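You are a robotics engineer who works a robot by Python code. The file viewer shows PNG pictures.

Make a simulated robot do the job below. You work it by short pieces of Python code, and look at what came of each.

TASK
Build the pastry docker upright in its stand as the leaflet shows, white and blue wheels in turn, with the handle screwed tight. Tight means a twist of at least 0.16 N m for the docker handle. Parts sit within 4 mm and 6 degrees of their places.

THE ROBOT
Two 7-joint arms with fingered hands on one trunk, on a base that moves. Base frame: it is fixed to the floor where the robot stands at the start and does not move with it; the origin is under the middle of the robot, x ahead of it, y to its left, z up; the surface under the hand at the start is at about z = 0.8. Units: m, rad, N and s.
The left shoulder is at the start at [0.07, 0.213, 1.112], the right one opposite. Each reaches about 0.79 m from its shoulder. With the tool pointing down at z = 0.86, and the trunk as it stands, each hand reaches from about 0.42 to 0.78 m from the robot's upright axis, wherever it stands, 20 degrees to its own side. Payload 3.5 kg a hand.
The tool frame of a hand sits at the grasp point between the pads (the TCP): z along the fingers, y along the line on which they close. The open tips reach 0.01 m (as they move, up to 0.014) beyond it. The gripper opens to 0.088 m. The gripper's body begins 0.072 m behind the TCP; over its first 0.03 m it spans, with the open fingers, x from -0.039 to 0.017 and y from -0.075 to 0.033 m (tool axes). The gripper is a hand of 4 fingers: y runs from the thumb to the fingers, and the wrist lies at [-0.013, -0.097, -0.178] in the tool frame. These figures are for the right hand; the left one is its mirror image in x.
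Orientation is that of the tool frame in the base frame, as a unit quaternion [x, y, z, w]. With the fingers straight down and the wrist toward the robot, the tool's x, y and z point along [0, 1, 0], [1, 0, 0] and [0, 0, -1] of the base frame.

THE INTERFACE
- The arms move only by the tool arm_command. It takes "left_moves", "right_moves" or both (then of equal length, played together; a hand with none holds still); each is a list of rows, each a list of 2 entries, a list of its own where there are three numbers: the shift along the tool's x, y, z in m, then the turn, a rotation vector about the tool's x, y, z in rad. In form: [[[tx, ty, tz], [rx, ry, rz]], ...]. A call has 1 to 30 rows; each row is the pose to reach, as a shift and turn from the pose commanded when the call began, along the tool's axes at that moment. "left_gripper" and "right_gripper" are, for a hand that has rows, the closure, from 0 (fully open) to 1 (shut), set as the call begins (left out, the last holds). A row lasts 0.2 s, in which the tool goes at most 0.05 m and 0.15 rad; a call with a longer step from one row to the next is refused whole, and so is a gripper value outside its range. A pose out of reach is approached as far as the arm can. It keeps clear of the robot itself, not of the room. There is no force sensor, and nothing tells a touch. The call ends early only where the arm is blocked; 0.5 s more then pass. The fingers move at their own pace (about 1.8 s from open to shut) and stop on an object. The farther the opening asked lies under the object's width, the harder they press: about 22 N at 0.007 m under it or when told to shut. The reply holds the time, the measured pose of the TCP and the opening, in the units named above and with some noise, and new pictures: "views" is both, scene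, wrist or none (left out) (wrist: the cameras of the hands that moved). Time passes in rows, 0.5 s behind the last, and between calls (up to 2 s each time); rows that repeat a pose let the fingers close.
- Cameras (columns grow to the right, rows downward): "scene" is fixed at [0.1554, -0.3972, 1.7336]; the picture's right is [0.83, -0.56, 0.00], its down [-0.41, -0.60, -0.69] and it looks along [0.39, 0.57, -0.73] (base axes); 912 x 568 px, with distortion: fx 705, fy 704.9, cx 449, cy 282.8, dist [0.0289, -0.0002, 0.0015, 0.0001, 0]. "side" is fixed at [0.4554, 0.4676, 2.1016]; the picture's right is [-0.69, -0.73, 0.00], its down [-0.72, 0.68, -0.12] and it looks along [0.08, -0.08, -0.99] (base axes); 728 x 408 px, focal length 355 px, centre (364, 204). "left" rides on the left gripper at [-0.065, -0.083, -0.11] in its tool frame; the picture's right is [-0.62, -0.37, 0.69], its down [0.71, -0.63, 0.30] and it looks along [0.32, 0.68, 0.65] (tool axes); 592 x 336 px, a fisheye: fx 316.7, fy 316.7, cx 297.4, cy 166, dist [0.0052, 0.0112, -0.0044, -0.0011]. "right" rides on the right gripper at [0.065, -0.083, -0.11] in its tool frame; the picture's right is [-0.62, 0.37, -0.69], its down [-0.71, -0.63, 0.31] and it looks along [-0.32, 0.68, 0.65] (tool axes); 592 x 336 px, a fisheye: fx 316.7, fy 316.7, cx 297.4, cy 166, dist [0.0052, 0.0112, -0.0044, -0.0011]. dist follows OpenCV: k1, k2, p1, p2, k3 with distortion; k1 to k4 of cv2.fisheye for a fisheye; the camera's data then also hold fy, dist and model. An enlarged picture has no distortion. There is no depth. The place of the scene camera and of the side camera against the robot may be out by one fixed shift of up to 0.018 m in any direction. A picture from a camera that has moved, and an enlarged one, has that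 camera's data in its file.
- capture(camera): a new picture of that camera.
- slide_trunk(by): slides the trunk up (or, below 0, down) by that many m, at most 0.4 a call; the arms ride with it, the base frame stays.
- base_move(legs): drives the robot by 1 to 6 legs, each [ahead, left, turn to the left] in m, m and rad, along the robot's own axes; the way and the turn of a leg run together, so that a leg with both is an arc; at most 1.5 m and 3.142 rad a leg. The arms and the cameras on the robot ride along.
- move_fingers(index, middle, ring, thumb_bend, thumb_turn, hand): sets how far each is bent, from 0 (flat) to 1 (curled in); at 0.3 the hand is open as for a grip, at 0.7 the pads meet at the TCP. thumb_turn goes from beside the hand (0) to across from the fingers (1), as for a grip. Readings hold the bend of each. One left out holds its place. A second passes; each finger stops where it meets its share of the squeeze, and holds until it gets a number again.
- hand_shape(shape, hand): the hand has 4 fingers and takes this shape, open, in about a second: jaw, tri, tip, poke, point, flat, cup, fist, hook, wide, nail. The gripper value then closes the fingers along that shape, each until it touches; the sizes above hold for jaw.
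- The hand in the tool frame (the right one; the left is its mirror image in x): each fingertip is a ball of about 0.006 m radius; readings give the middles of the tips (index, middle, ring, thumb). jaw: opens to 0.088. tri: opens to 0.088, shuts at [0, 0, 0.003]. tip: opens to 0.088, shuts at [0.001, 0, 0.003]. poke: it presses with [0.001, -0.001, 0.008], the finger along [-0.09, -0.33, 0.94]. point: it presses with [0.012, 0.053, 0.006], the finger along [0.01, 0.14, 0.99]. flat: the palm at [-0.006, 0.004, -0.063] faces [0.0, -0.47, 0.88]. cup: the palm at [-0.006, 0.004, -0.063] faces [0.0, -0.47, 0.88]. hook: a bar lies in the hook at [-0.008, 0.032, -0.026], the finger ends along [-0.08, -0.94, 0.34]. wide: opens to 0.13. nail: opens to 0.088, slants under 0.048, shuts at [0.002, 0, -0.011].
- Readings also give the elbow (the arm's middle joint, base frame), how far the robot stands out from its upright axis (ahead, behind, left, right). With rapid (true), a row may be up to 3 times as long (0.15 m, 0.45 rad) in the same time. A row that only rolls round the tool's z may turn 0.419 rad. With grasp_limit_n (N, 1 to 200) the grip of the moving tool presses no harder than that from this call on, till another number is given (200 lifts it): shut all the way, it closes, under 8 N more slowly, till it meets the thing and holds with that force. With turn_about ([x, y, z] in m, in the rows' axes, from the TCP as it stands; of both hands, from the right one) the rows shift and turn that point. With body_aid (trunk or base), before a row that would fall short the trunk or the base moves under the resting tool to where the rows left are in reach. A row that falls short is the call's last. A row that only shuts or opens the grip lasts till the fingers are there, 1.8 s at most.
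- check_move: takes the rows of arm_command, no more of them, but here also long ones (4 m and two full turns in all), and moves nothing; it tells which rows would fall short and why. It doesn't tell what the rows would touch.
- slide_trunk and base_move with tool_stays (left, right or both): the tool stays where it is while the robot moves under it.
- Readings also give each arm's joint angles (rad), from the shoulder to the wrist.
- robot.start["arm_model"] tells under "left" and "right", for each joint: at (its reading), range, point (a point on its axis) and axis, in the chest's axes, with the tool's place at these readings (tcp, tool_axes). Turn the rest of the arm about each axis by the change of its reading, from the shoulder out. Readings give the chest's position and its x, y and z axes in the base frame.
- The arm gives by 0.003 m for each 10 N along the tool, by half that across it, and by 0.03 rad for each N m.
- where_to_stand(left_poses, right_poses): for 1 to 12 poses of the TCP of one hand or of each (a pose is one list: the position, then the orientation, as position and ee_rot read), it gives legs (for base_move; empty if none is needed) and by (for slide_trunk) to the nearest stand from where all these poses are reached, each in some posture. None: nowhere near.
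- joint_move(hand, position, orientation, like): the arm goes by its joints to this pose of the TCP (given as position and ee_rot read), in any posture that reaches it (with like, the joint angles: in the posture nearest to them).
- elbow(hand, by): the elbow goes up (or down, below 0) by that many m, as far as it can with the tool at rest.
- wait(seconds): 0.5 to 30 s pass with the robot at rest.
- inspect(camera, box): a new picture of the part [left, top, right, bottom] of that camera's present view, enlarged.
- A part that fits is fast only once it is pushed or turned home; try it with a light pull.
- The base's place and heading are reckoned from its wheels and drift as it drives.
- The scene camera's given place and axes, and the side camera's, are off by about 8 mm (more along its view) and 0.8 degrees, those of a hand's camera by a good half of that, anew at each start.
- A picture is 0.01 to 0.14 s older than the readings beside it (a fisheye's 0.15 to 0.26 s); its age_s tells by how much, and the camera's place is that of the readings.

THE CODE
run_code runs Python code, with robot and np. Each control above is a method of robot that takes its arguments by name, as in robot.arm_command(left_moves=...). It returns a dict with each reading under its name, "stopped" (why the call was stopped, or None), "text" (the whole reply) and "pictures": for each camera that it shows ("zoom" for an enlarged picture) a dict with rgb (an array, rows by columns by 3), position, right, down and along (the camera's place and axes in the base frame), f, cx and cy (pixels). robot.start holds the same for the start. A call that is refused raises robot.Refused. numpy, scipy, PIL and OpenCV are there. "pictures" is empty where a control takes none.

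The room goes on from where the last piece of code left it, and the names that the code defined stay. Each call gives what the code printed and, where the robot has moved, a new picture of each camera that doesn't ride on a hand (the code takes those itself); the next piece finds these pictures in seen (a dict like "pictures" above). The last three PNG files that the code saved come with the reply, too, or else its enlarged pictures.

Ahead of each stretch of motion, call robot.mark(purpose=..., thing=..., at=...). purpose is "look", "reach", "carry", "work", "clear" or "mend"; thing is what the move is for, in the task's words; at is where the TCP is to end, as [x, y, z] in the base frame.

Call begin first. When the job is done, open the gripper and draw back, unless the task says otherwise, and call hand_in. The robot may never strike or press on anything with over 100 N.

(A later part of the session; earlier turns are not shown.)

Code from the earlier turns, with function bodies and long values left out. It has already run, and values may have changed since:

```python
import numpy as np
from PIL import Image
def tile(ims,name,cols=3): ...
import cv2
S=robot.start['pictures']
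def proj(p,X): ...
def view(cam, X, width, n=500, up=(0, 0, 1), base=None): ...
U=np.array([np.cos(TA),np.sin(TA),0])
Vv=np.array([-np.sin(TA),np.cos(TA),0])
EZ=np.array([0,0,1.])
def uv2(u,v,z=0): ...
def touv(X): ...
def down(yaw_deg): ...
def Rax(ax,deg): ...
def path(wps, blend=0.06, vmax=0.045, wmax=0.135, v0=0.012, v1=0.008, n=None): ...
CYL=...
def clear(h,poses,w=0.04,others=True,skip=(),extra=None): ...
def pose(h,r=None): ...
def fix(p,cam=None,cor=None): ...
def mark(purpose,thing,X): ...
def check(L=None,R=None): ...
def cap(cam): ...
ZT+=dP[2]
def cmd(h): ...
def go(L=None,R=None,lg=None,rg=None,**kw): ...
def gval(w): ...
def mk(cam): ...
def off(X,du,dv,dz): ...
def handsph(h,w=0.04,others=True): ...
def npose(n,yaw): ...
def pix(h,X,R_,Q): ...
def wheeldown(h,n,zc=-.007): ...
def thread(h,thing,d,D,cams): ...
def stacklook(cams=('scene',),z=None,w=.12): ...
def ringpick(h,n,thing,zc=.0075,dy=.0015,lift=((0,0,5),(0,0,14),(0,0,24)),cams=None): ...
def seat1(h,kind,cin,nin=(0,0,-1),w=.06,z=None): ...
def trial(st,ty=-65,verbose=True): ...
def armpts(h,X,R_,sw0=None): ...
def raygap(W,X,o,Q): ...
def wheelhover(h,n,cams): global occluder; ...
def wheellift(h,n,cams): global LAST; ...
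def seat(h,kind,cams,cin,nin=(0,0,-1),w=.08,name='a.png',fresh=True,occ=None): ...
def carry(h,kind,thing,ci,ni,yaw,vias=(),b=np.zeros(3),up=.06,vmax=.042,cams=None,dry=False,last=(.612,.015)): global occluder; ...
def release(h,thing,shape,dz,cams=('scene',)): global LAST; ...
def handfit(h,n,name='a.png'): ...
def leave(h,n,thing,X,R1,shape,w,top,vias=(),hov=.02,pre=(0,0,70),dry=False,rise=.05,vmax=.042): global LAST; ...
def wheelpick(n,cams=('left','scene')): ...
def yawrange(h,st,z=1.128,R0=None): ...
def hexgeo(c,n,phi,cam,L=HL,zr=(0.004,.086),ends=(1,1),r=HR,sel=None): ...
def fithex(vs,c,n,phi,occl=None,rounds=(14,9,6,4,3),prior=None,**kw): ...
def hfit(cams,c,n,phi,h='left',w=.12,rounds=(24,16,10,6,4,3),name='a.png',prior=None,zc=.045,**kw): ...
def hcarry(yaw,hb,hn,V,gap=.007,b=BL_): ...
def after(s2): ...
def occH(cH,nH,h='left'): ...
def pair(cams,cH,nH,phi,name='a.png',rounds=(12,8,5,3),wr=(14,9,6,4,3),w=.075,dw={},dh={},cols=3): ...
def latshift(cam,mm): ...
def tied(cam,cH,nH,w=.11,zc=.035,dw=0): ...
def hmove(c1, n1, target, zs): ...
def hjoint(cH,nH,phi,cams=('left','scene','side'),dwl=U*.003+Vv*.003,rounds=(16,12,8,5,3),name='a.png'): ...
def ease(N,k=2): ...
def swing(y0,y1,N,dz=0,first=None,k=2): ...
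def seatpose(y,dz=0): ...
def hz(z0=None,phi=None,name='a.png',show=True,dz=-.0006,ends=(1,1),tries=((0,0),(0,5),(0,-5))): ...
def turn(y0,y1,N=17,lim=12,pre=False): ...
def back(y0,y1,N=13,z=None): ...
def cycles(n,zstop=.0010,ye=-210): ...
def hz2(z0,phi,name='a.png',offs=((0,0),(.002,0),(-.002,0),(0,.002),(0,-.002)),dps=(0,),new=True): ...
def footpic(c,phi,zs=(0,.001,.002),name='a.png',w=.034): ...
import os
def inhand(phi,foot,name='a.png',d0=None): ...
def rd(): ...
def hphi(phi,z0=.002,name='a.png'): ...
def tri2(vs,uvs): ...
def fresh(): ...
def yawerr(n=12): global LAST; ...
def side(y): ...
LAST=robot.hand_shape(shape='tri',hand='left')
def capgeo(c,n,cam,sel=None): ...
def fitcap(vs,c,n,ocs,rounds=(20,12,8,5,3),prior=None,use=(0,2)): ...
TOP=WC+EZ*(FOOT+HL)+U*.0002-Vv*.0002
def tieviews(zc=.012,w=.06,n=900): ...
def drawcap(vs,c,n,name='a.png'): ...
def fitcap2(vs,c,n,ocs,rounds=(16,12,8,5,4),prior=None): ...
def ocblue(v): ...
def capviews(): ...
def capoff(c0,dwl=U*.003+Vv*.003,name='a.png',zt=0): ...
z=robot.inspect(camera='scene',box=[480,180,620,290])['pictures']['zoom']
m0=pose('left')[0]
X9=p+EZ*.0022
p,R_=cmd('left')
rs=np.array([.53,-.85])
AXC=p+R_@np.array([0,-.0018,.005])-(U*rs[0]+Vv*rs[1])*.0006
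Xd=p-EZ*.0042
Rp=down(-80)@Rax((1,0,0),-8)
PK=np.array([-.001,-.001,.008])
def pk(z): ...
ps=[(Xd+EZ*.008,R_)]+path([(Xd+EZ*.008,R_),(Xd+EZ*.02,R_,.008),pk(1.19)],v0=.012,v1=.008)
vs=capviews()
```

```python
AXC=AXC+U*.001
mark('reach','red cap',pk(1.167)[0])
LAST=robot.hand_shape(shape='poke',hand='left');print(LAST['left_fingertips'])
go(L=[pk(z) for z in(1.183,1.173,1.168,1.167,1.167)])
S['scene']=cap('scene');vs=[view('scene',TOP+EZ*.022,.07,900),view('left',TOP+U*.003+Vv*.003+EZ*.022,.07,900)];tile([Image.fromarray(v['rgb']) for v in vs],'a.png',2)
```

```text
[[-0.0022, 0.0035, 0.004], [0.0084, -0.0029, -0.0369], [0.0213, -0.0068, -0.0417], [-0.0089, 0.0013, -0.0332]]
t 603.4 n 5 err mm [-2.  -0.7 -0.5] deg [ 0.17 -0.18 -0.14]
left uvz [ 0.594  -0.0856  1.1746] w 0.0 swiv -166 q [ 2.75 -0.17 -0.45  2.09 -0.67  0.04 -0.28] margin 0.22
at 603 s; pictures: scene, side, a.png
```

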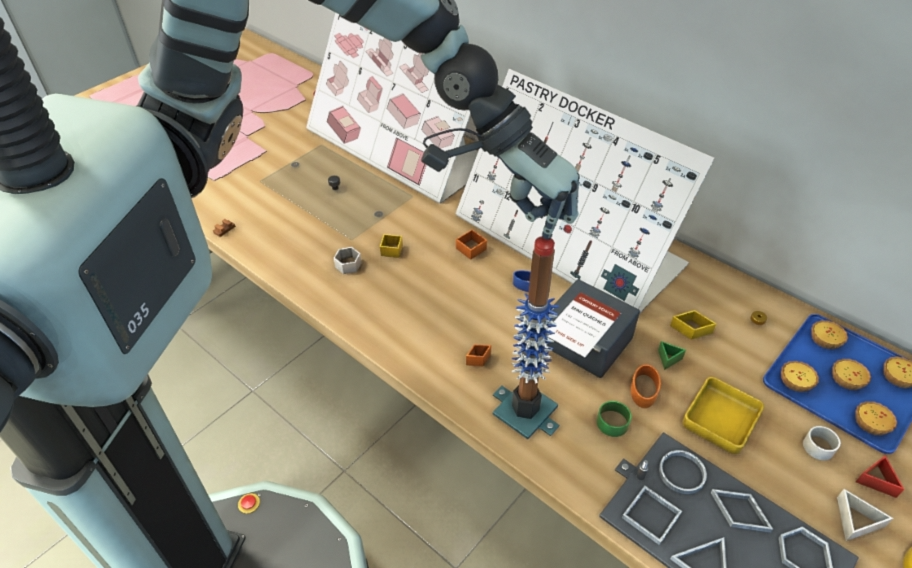

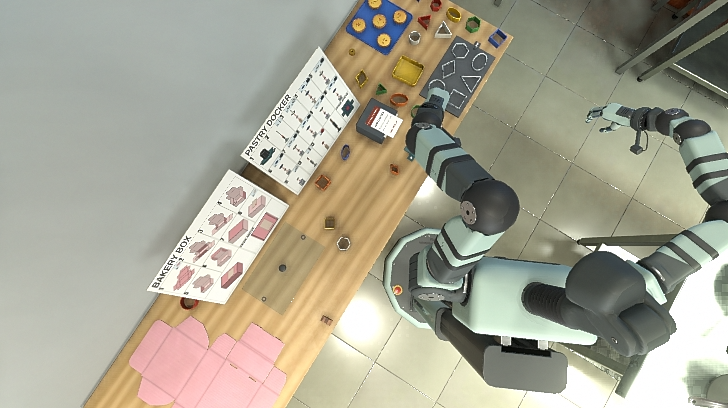

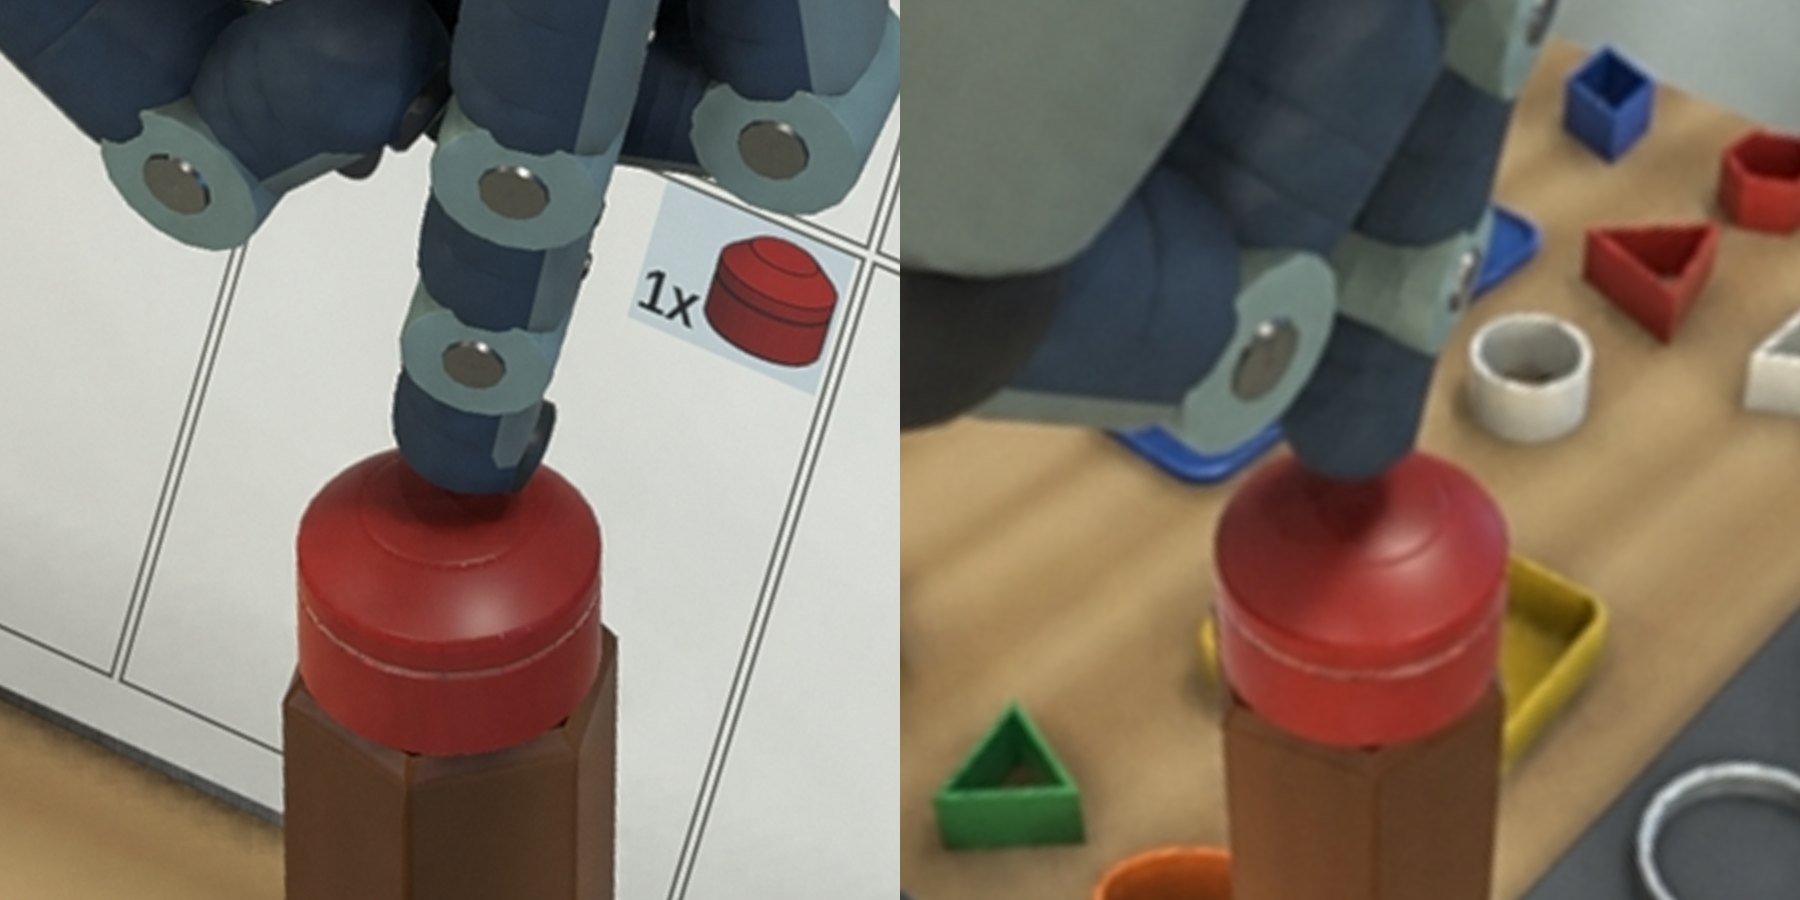

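```python
AXC=AXC-U*.0013+Vv*.0004
mark('work','red cap',pk(1.156)[0])
go(L=[pk(z) for z in(1.165,1.162,1.159,1.157,1.1555,1.1555,1.1555)]);print(LAST['left_fingertips'])
S['scene']=cap('scene');vs=[view('scene',TOP+EZ*.022,.07,900),view('left',TOP+U*.003+Vv*.003+EZ*.022,.07,900)];tile([Image.fromarray(v['rgb']) for v in vs],'a.png',2)
```

```text
t 605.3 n 7 err mm [-3.1 -1.   7.9] deg [-0.46 -0.56 -0.11]
left uvz [ 0.5916 -0.0853  1.1715] w 0.0 swiv -166 q [ 2.74 -0.16 -0.44  2.1  -0.67  0.07 -0.3 ] margin 0.23
[[-0.0026, -0.0016, 0.0019], [0.0081, -0.0029, -0.0386], [0.0209, -0.0072, -0.048], [-0.005, -0.003, -0.0347]]
at 605 s; pictures: scene, side, a.png
```

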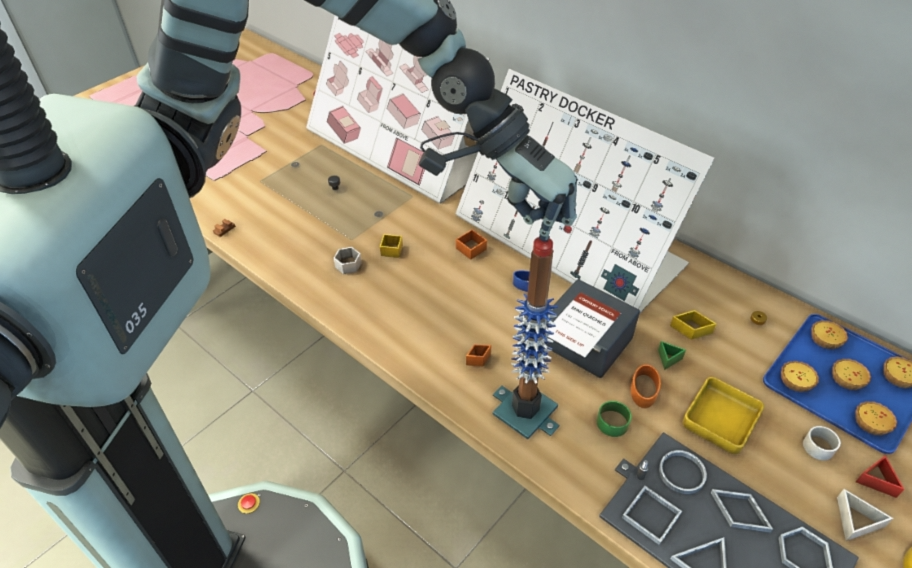

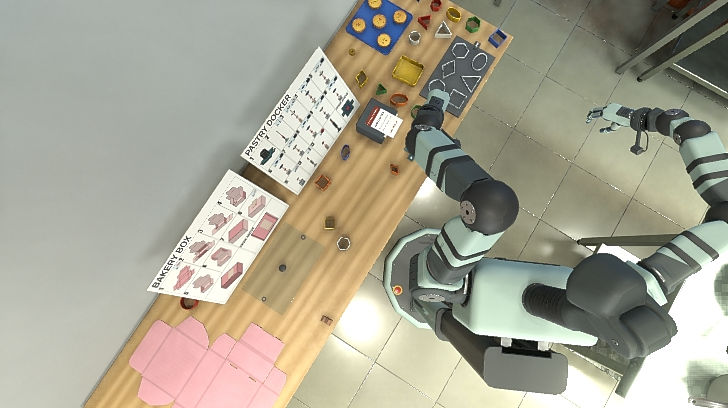

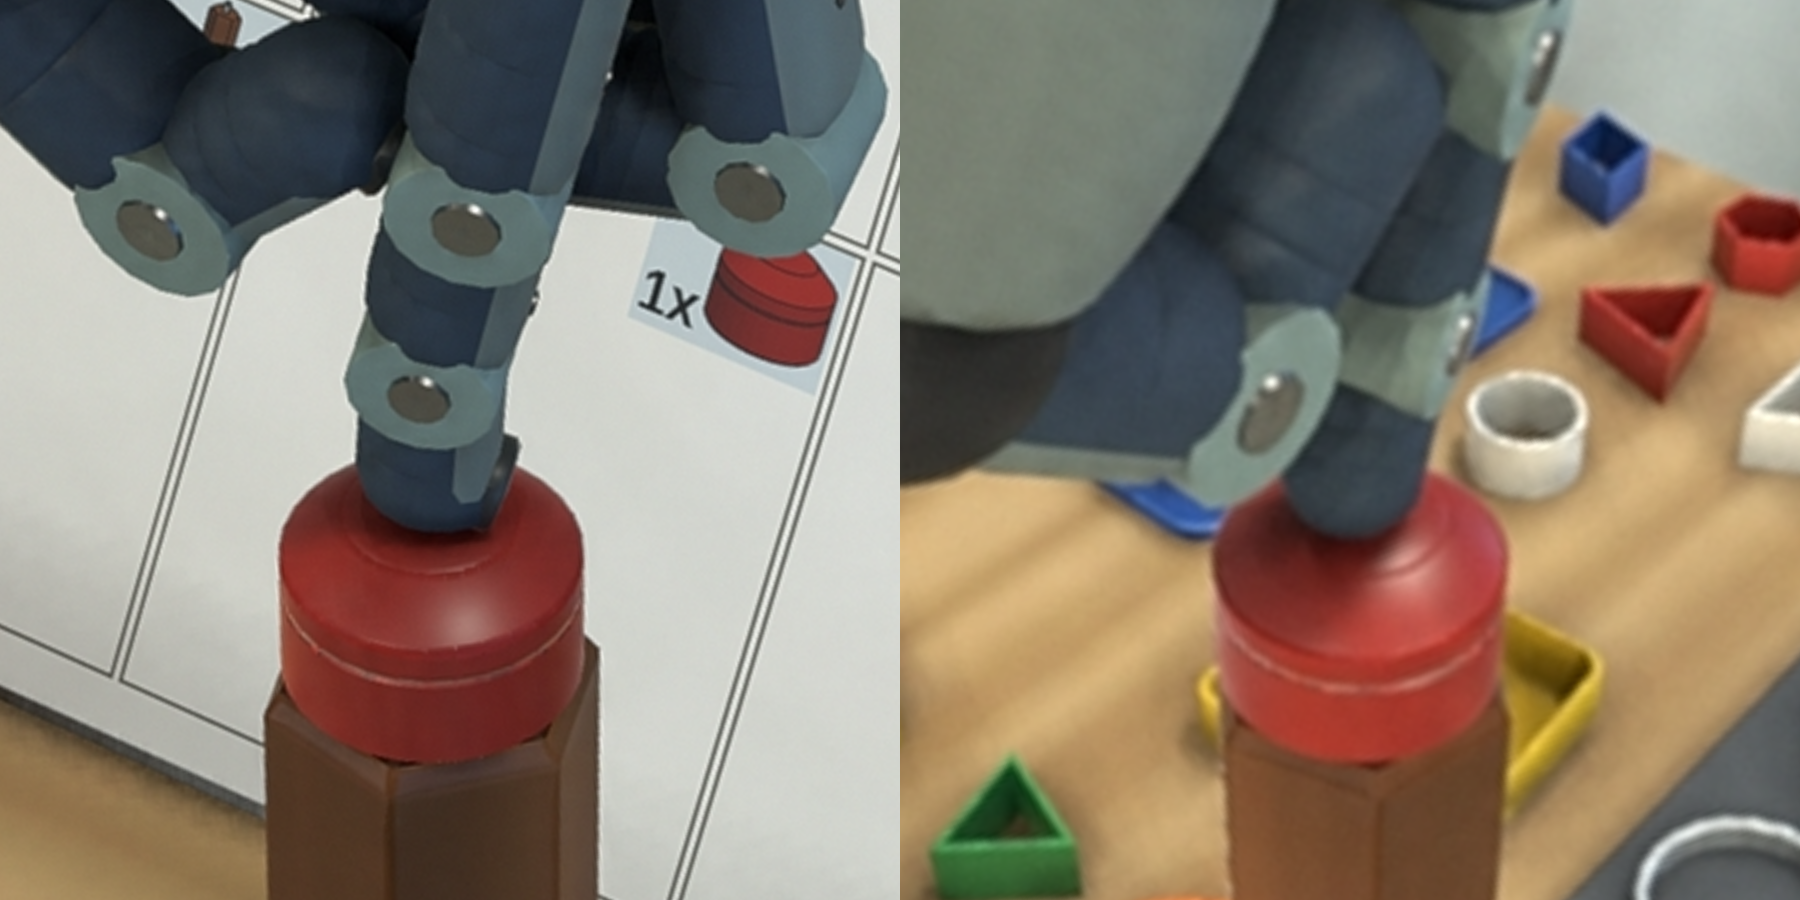

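```python
p,R_=cmd('left');Xe=uv2(.72,.04,1.17);Re=down(-60)
ps=path([(p,R_),(p+EZ*.05,R_,.02),(Xe,Re)],v0=.008,v1=.01);print(len(ps),check(L=ps),clear('left',ps[3:],.02,'tri')[:2],clear('left',ps[-1:],.088,'jaw')[:2])
if check(L=ps)=='OK':
    mark('clear','pastry docker',Xe);go(L=ps,R=[cmd('right')],rg=0.0)
    LAST=robot.hand_shape(shape='jaw',hand='left');print(LAST['left_gripper_width'],LAST['right_gripper_width'])
    S['scene']=cap('scene');S['side']=cap('side')
    tile([Image.fromarray(view('scene',uv2(.5888,-.0882,z),.15,650)['rgb']) for z in(.87,.98,1.11)],'a.png',3)
    tile([Image.fromarray(view('side',uv2(.5888,-.0882,1.),.25,900)['rgb']),Image.fromarray(view('left',uv2(.5888,-.0882,1.),.42,900)['rgb'])],'b.png',2)
```

```text
9 OK [(53.7, 'top', 0, 0), (132.0, 'rod', 0, 0)] [(153.4, 'top', 0, 4), (177.9, 'stack', 0, 0)]
t 608.2 n 9 err mm [-2.7 -1.1 -0.2] deg [-0.21 -0.09 -0.13]
left uvz [0.7171 0.0396 1.1698] w 0.0 swiv -170 q [ 2.77  0.03 -0.77  2.06 -0.6  -0.15 -0.32] margin 0.20
t 608.2 n 9 err mm [ 0.4 -0.6 -0.6] deg [0. 0. 0.]
right uvz [ 0.1503 -0.3734  1.031 ] w 0.0791 swiv 123 q [ 1.95  0.9   0.87  1.33  0.57 -0.56 -1.79] margin 0.90
0.0787 0.0791
at 615 s; pictures: scene, side, a.png, b.png
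```

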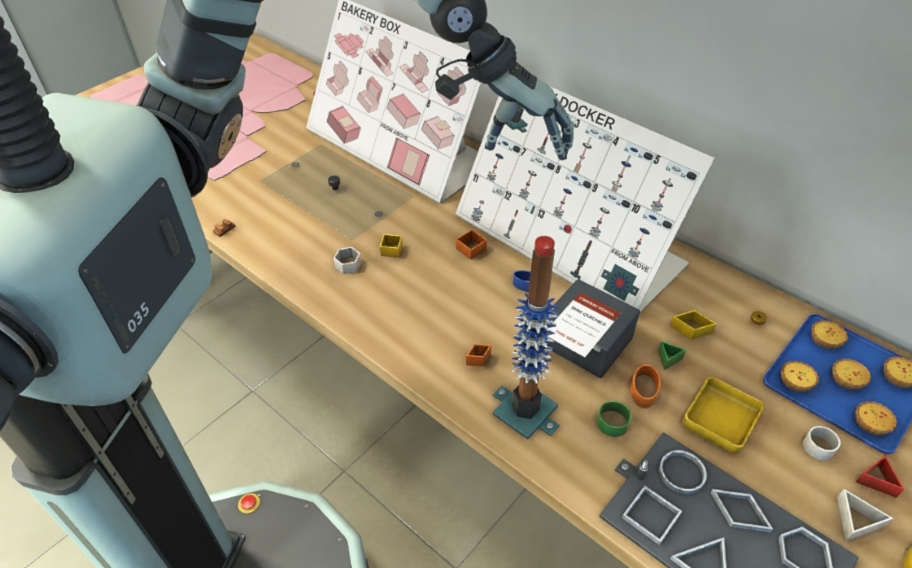

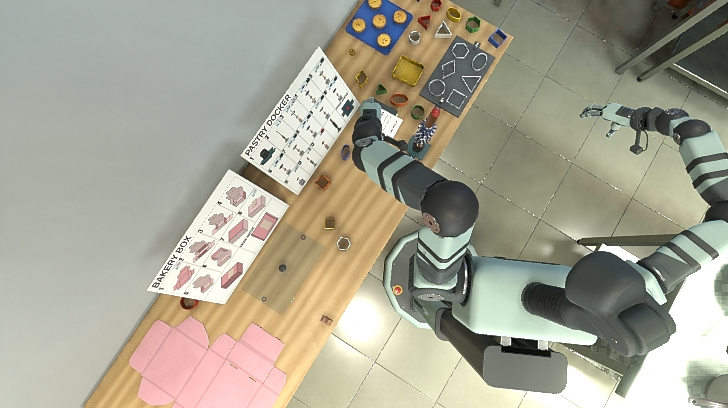

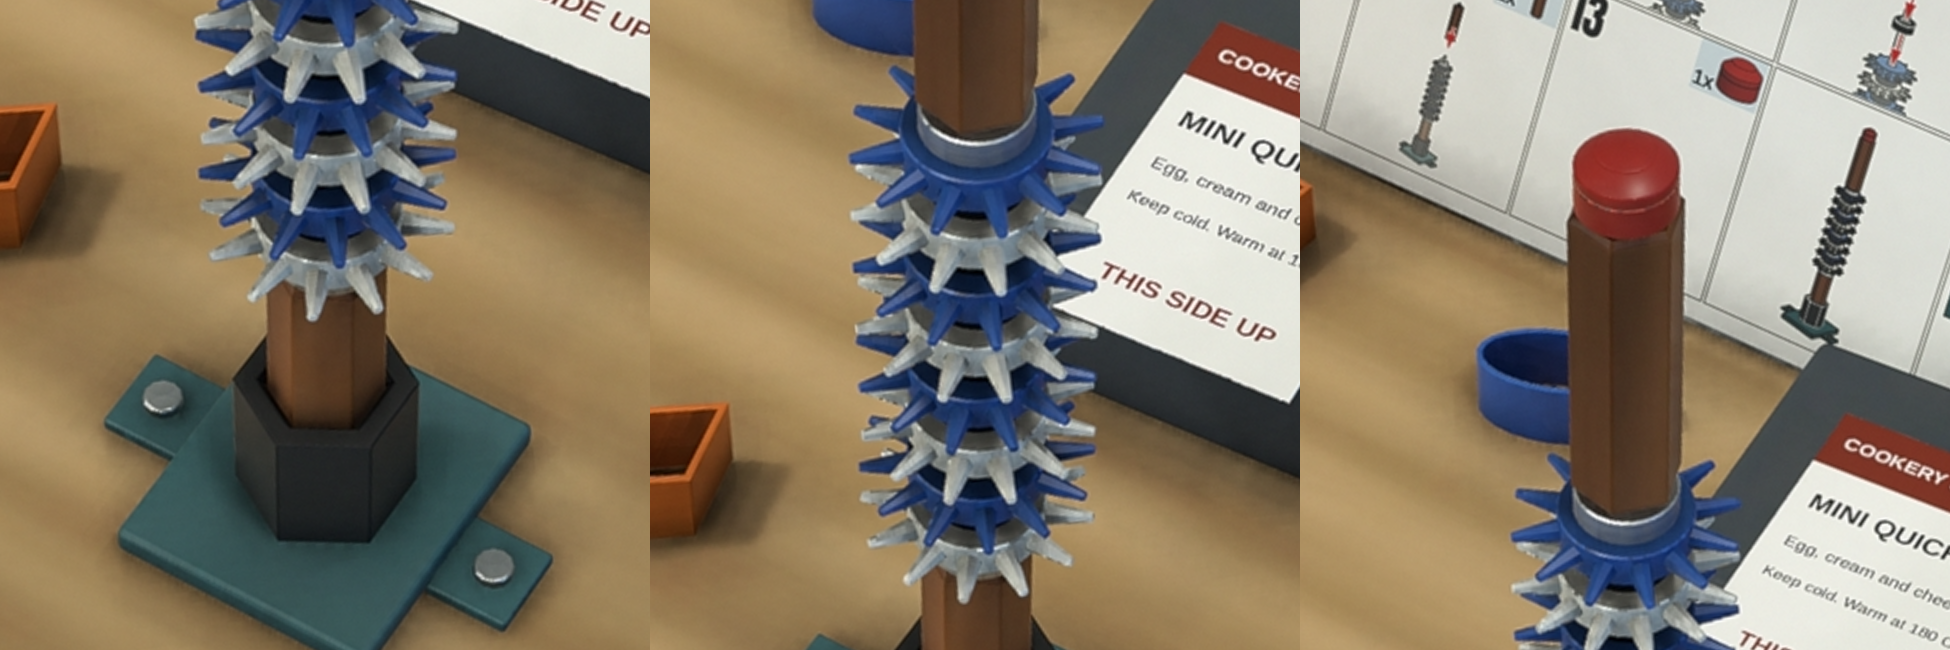

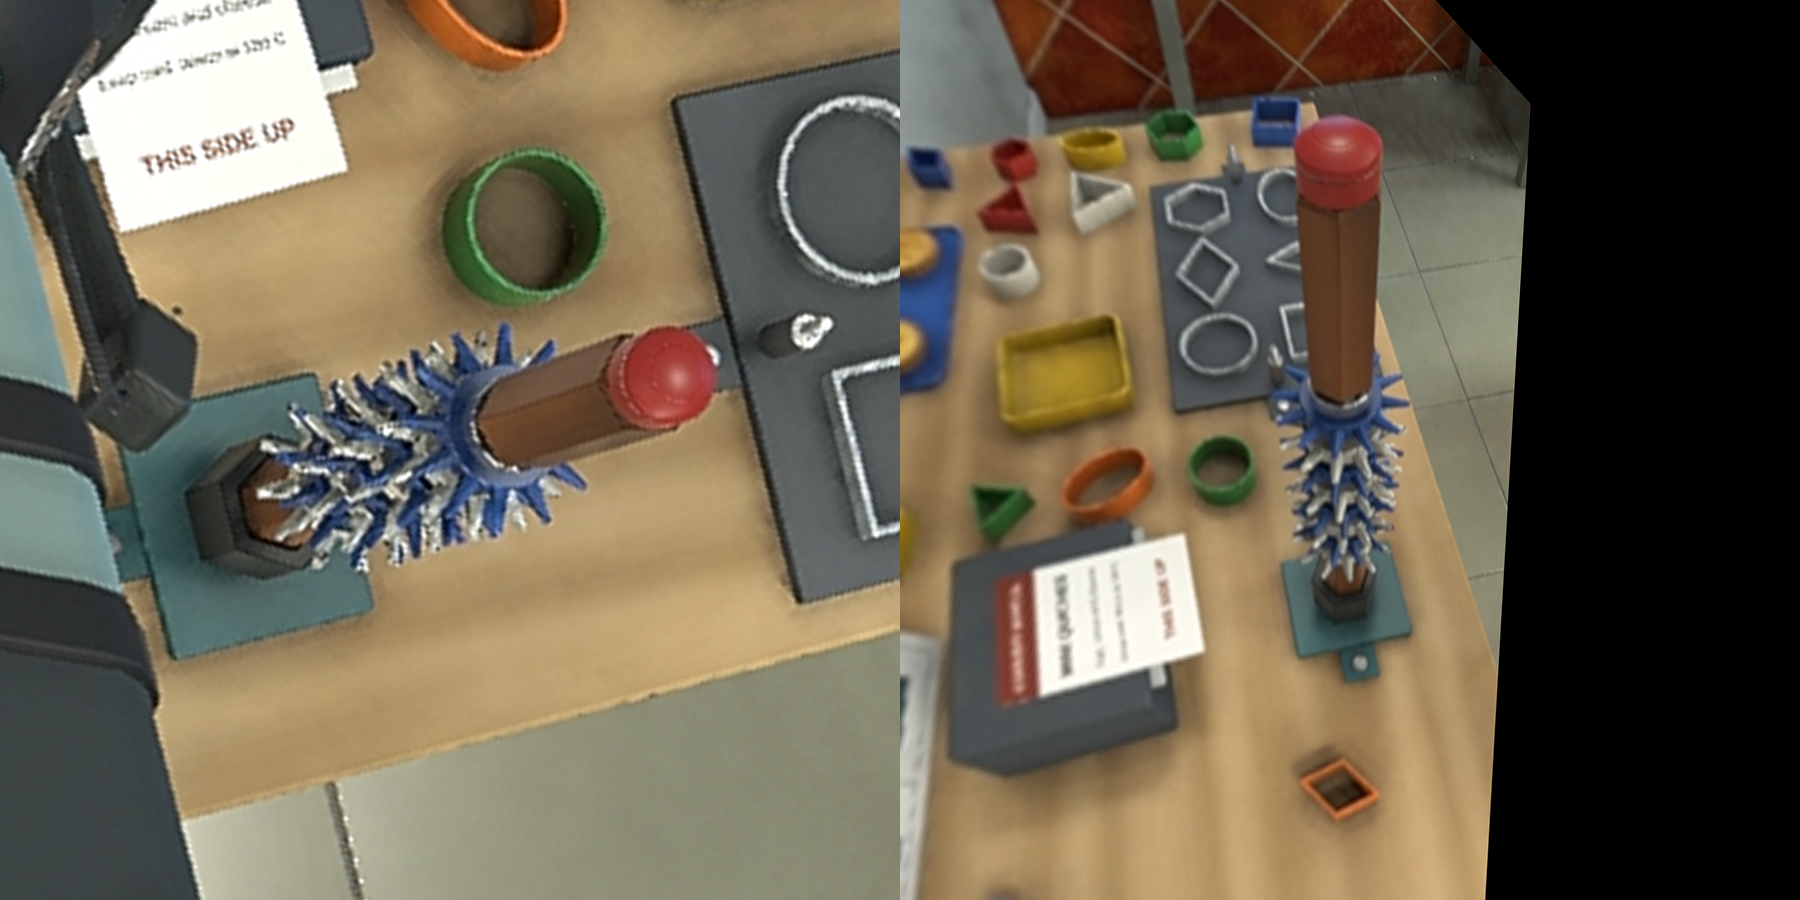

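```python
a=robot.start['pictures']['scene']['rgb'];b=S['scene']['rgb']
tile([Image.fromarray(a),Image.fromarray(b)],'a.png',2)
a=robot.start['pictures']['side']['rgb'];b=S['side']['rgb']
tile([Image.fromarray(a[:,130:530]).resize((900,918)),Image.fromarray(b[:,130:530]).resize((900,918))],'c.png',2)
r=hz2(.002,17,offs=((0,0),),name='b.png')
```

```text
(0, 0, 0) foot [ 0.37 -0.01  1.94] tilt [-0.2 -0.2] phi 16.6 q 0.48 [237, 228]
at 620 s; pictures: a.png, c.png, b.png
```

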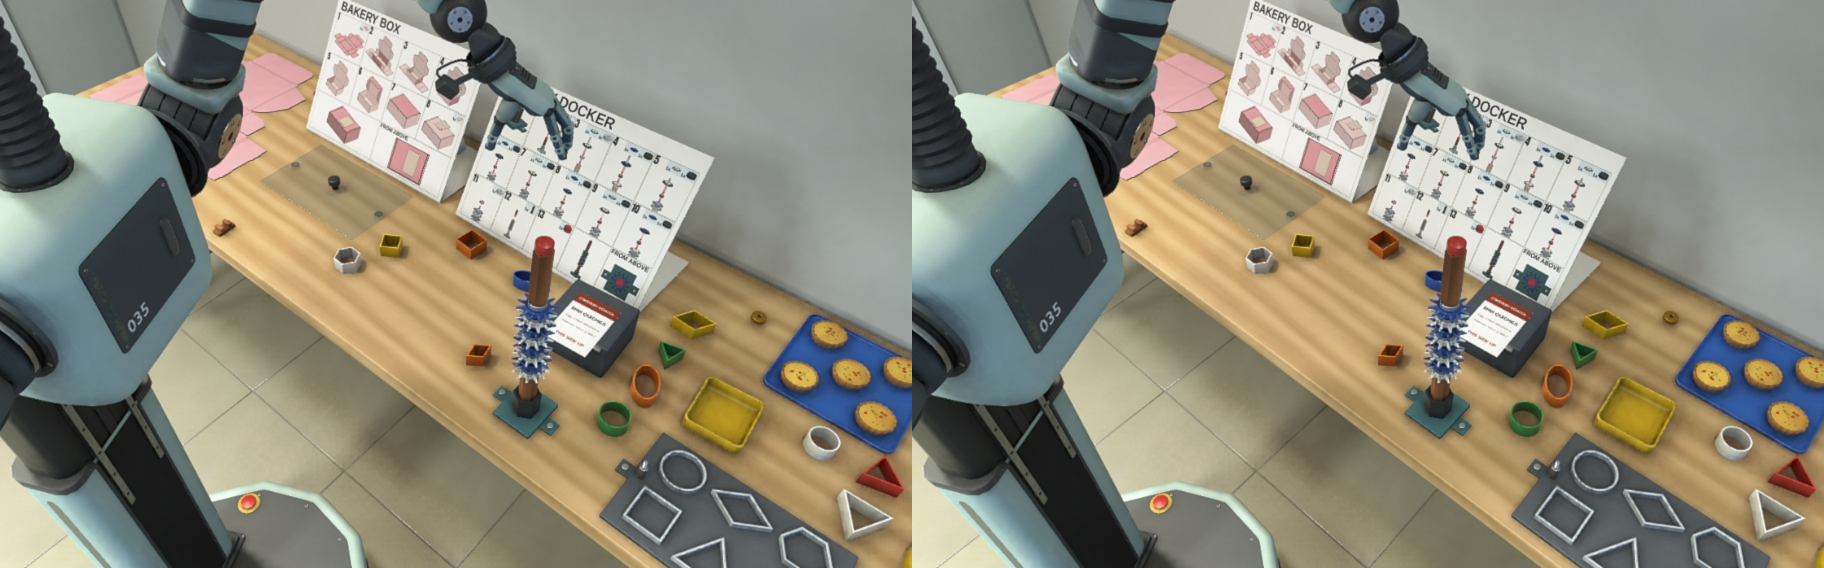

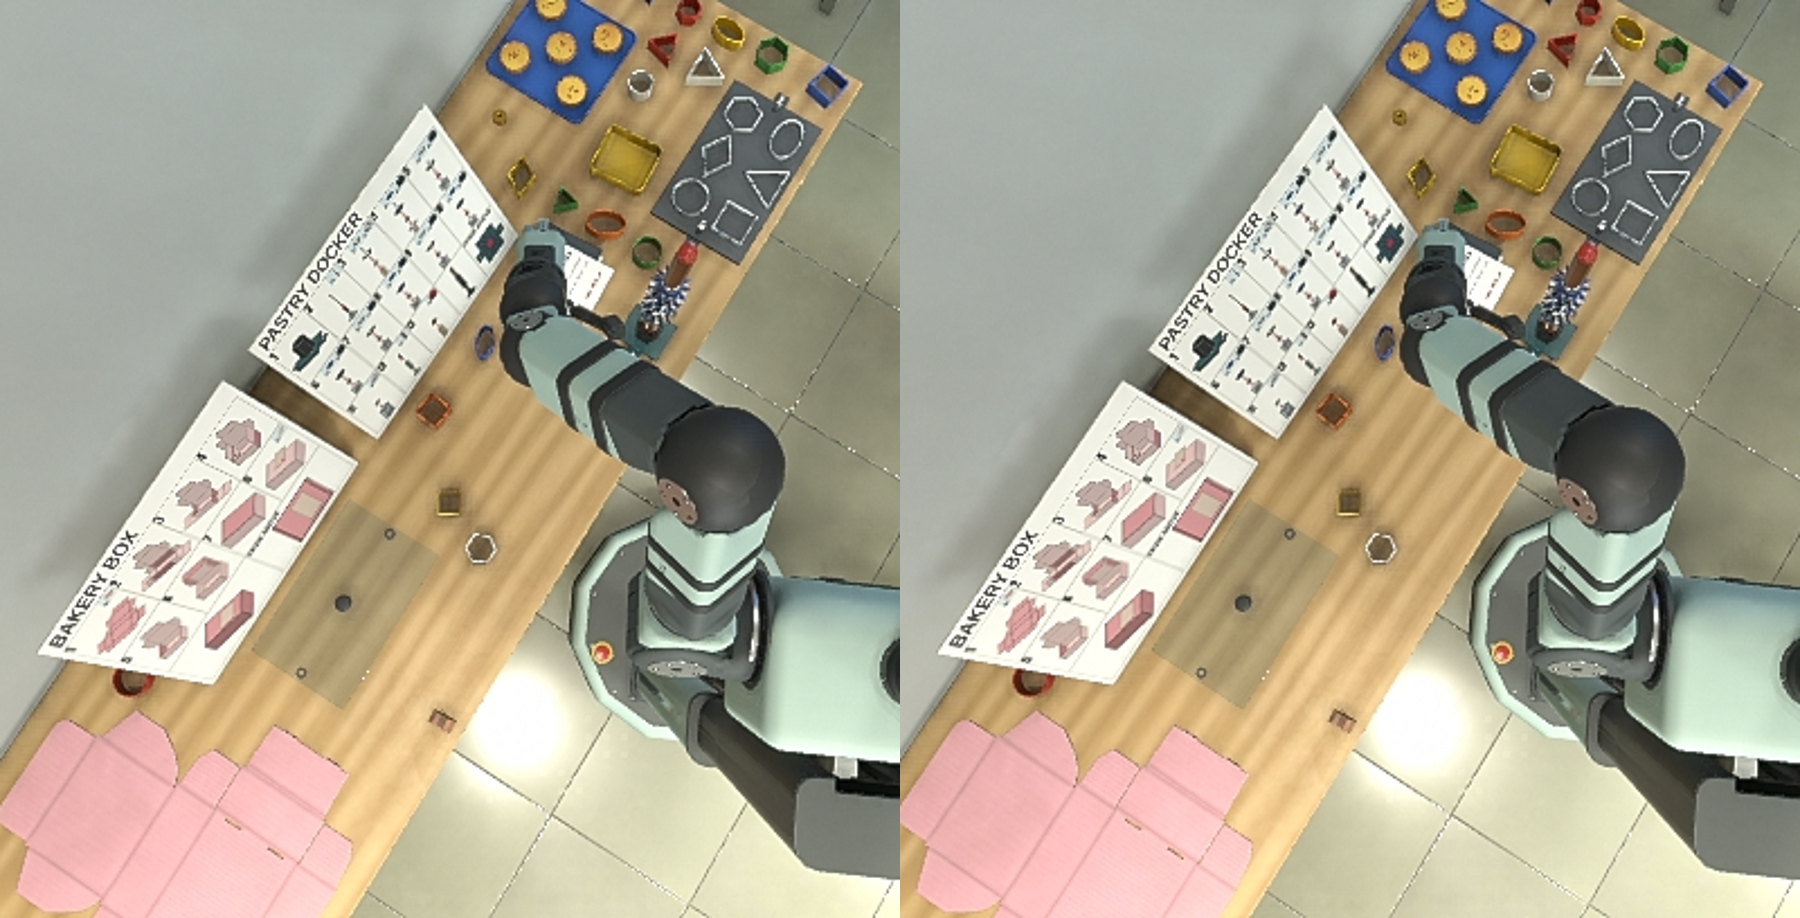

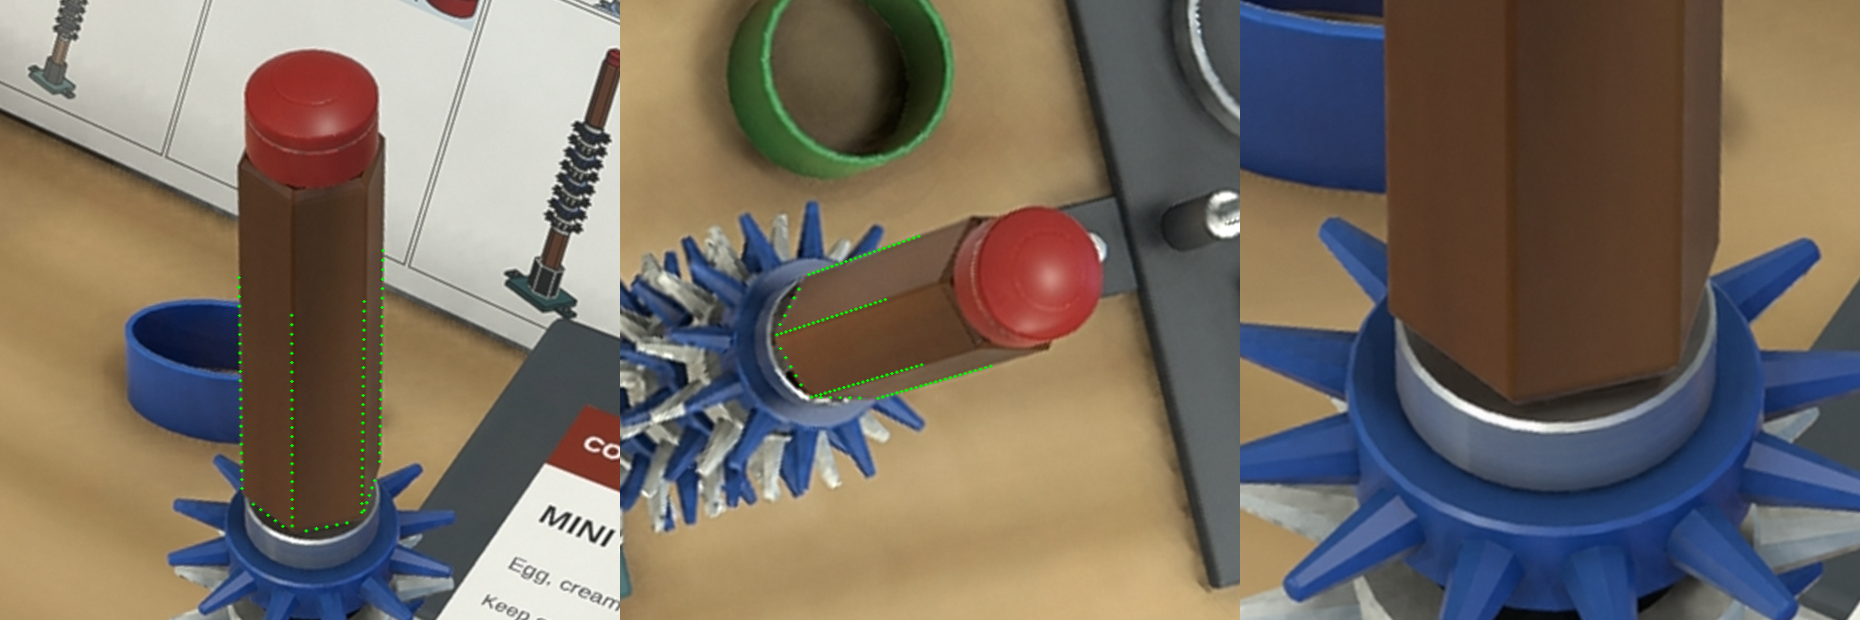

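```python
p0=fix(S['scene'],'scene');im=cv2.resize(S['scene']['rgb'],None,fx=2,fy=2,interpolation=cv2.INTER_CUBIC)
for n,c in CYL.items():
    u=proj(p0,uv2(c[0],c[1],ZT+min(c[3],.025)*.8))[0]*2+.5;cv2.circle(im,(int(u[0]),int(u[1])),4,(255,0,255),-1)
Image.fromarray(im).save('a.png')
```

```text
at 620 s; pictures: a.png
```

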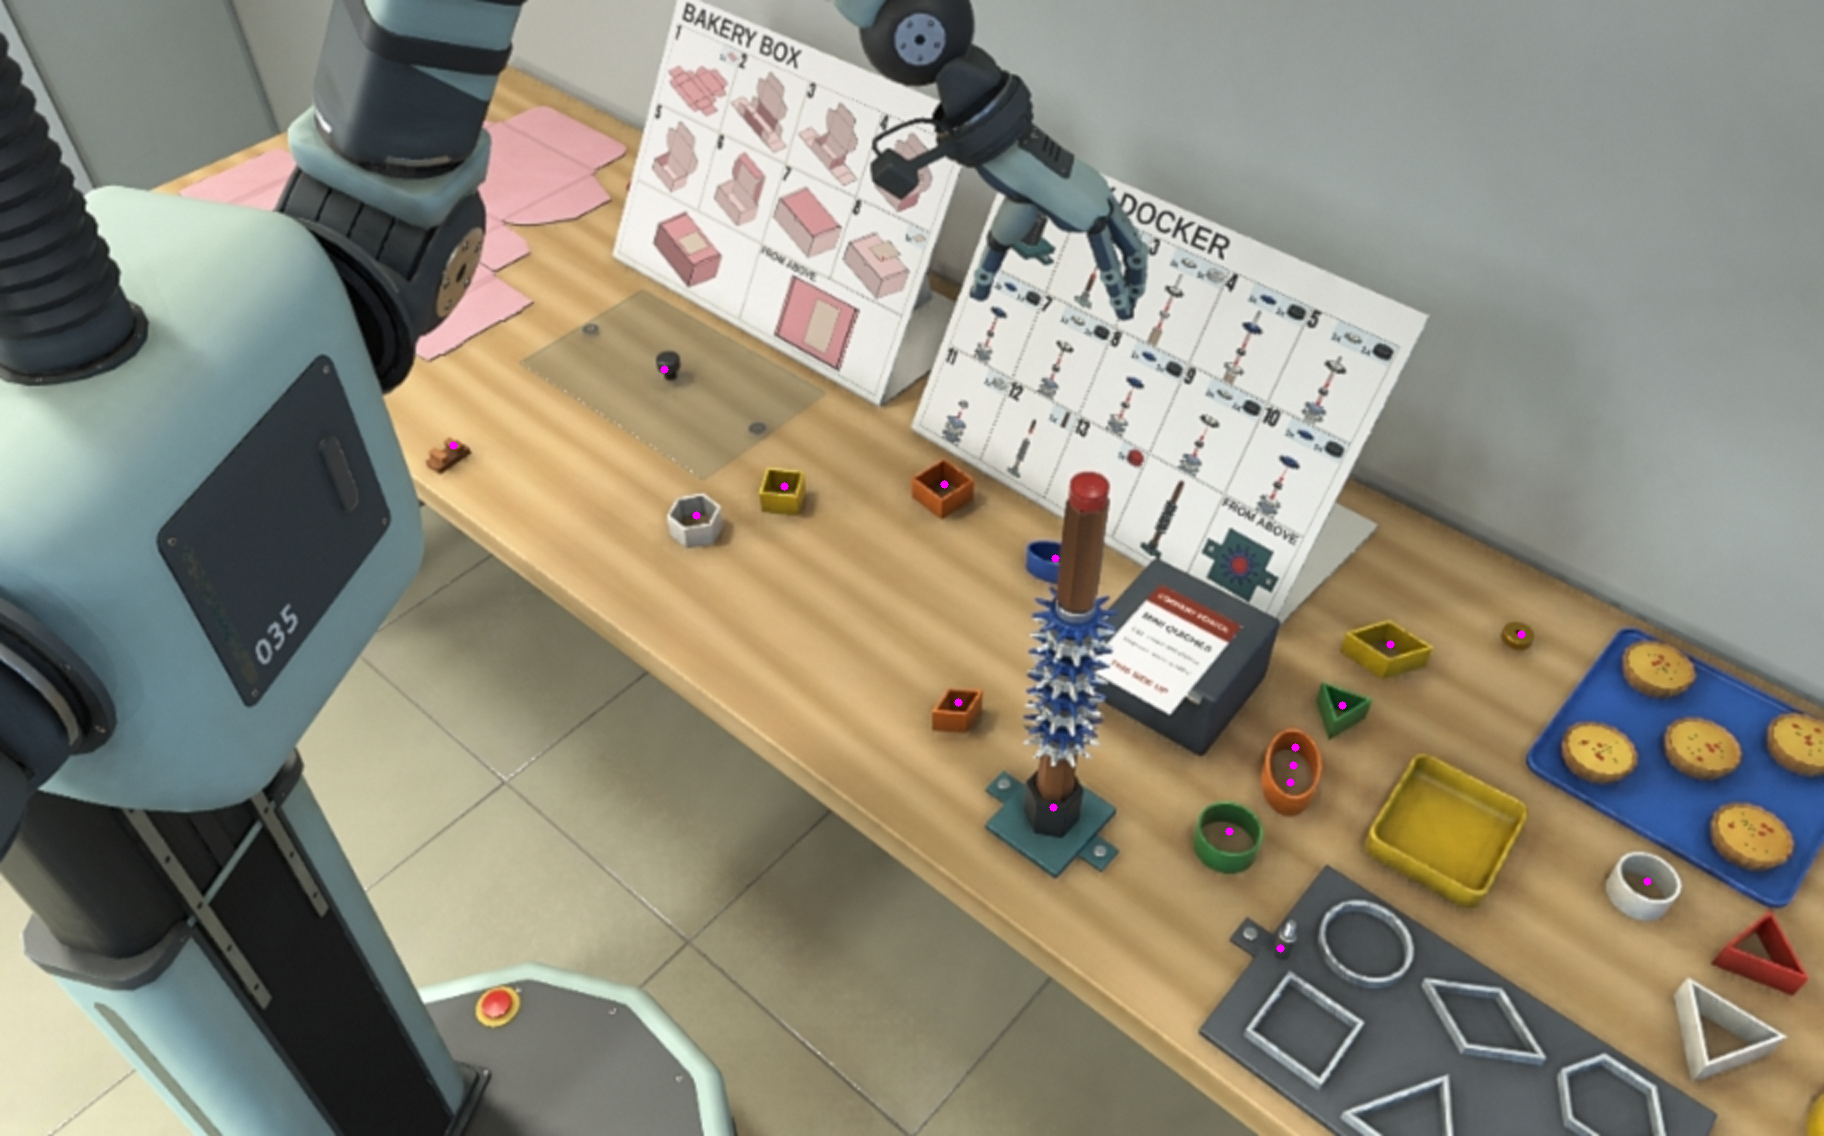

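Request:
hand_in()

```text
Handed in.
```

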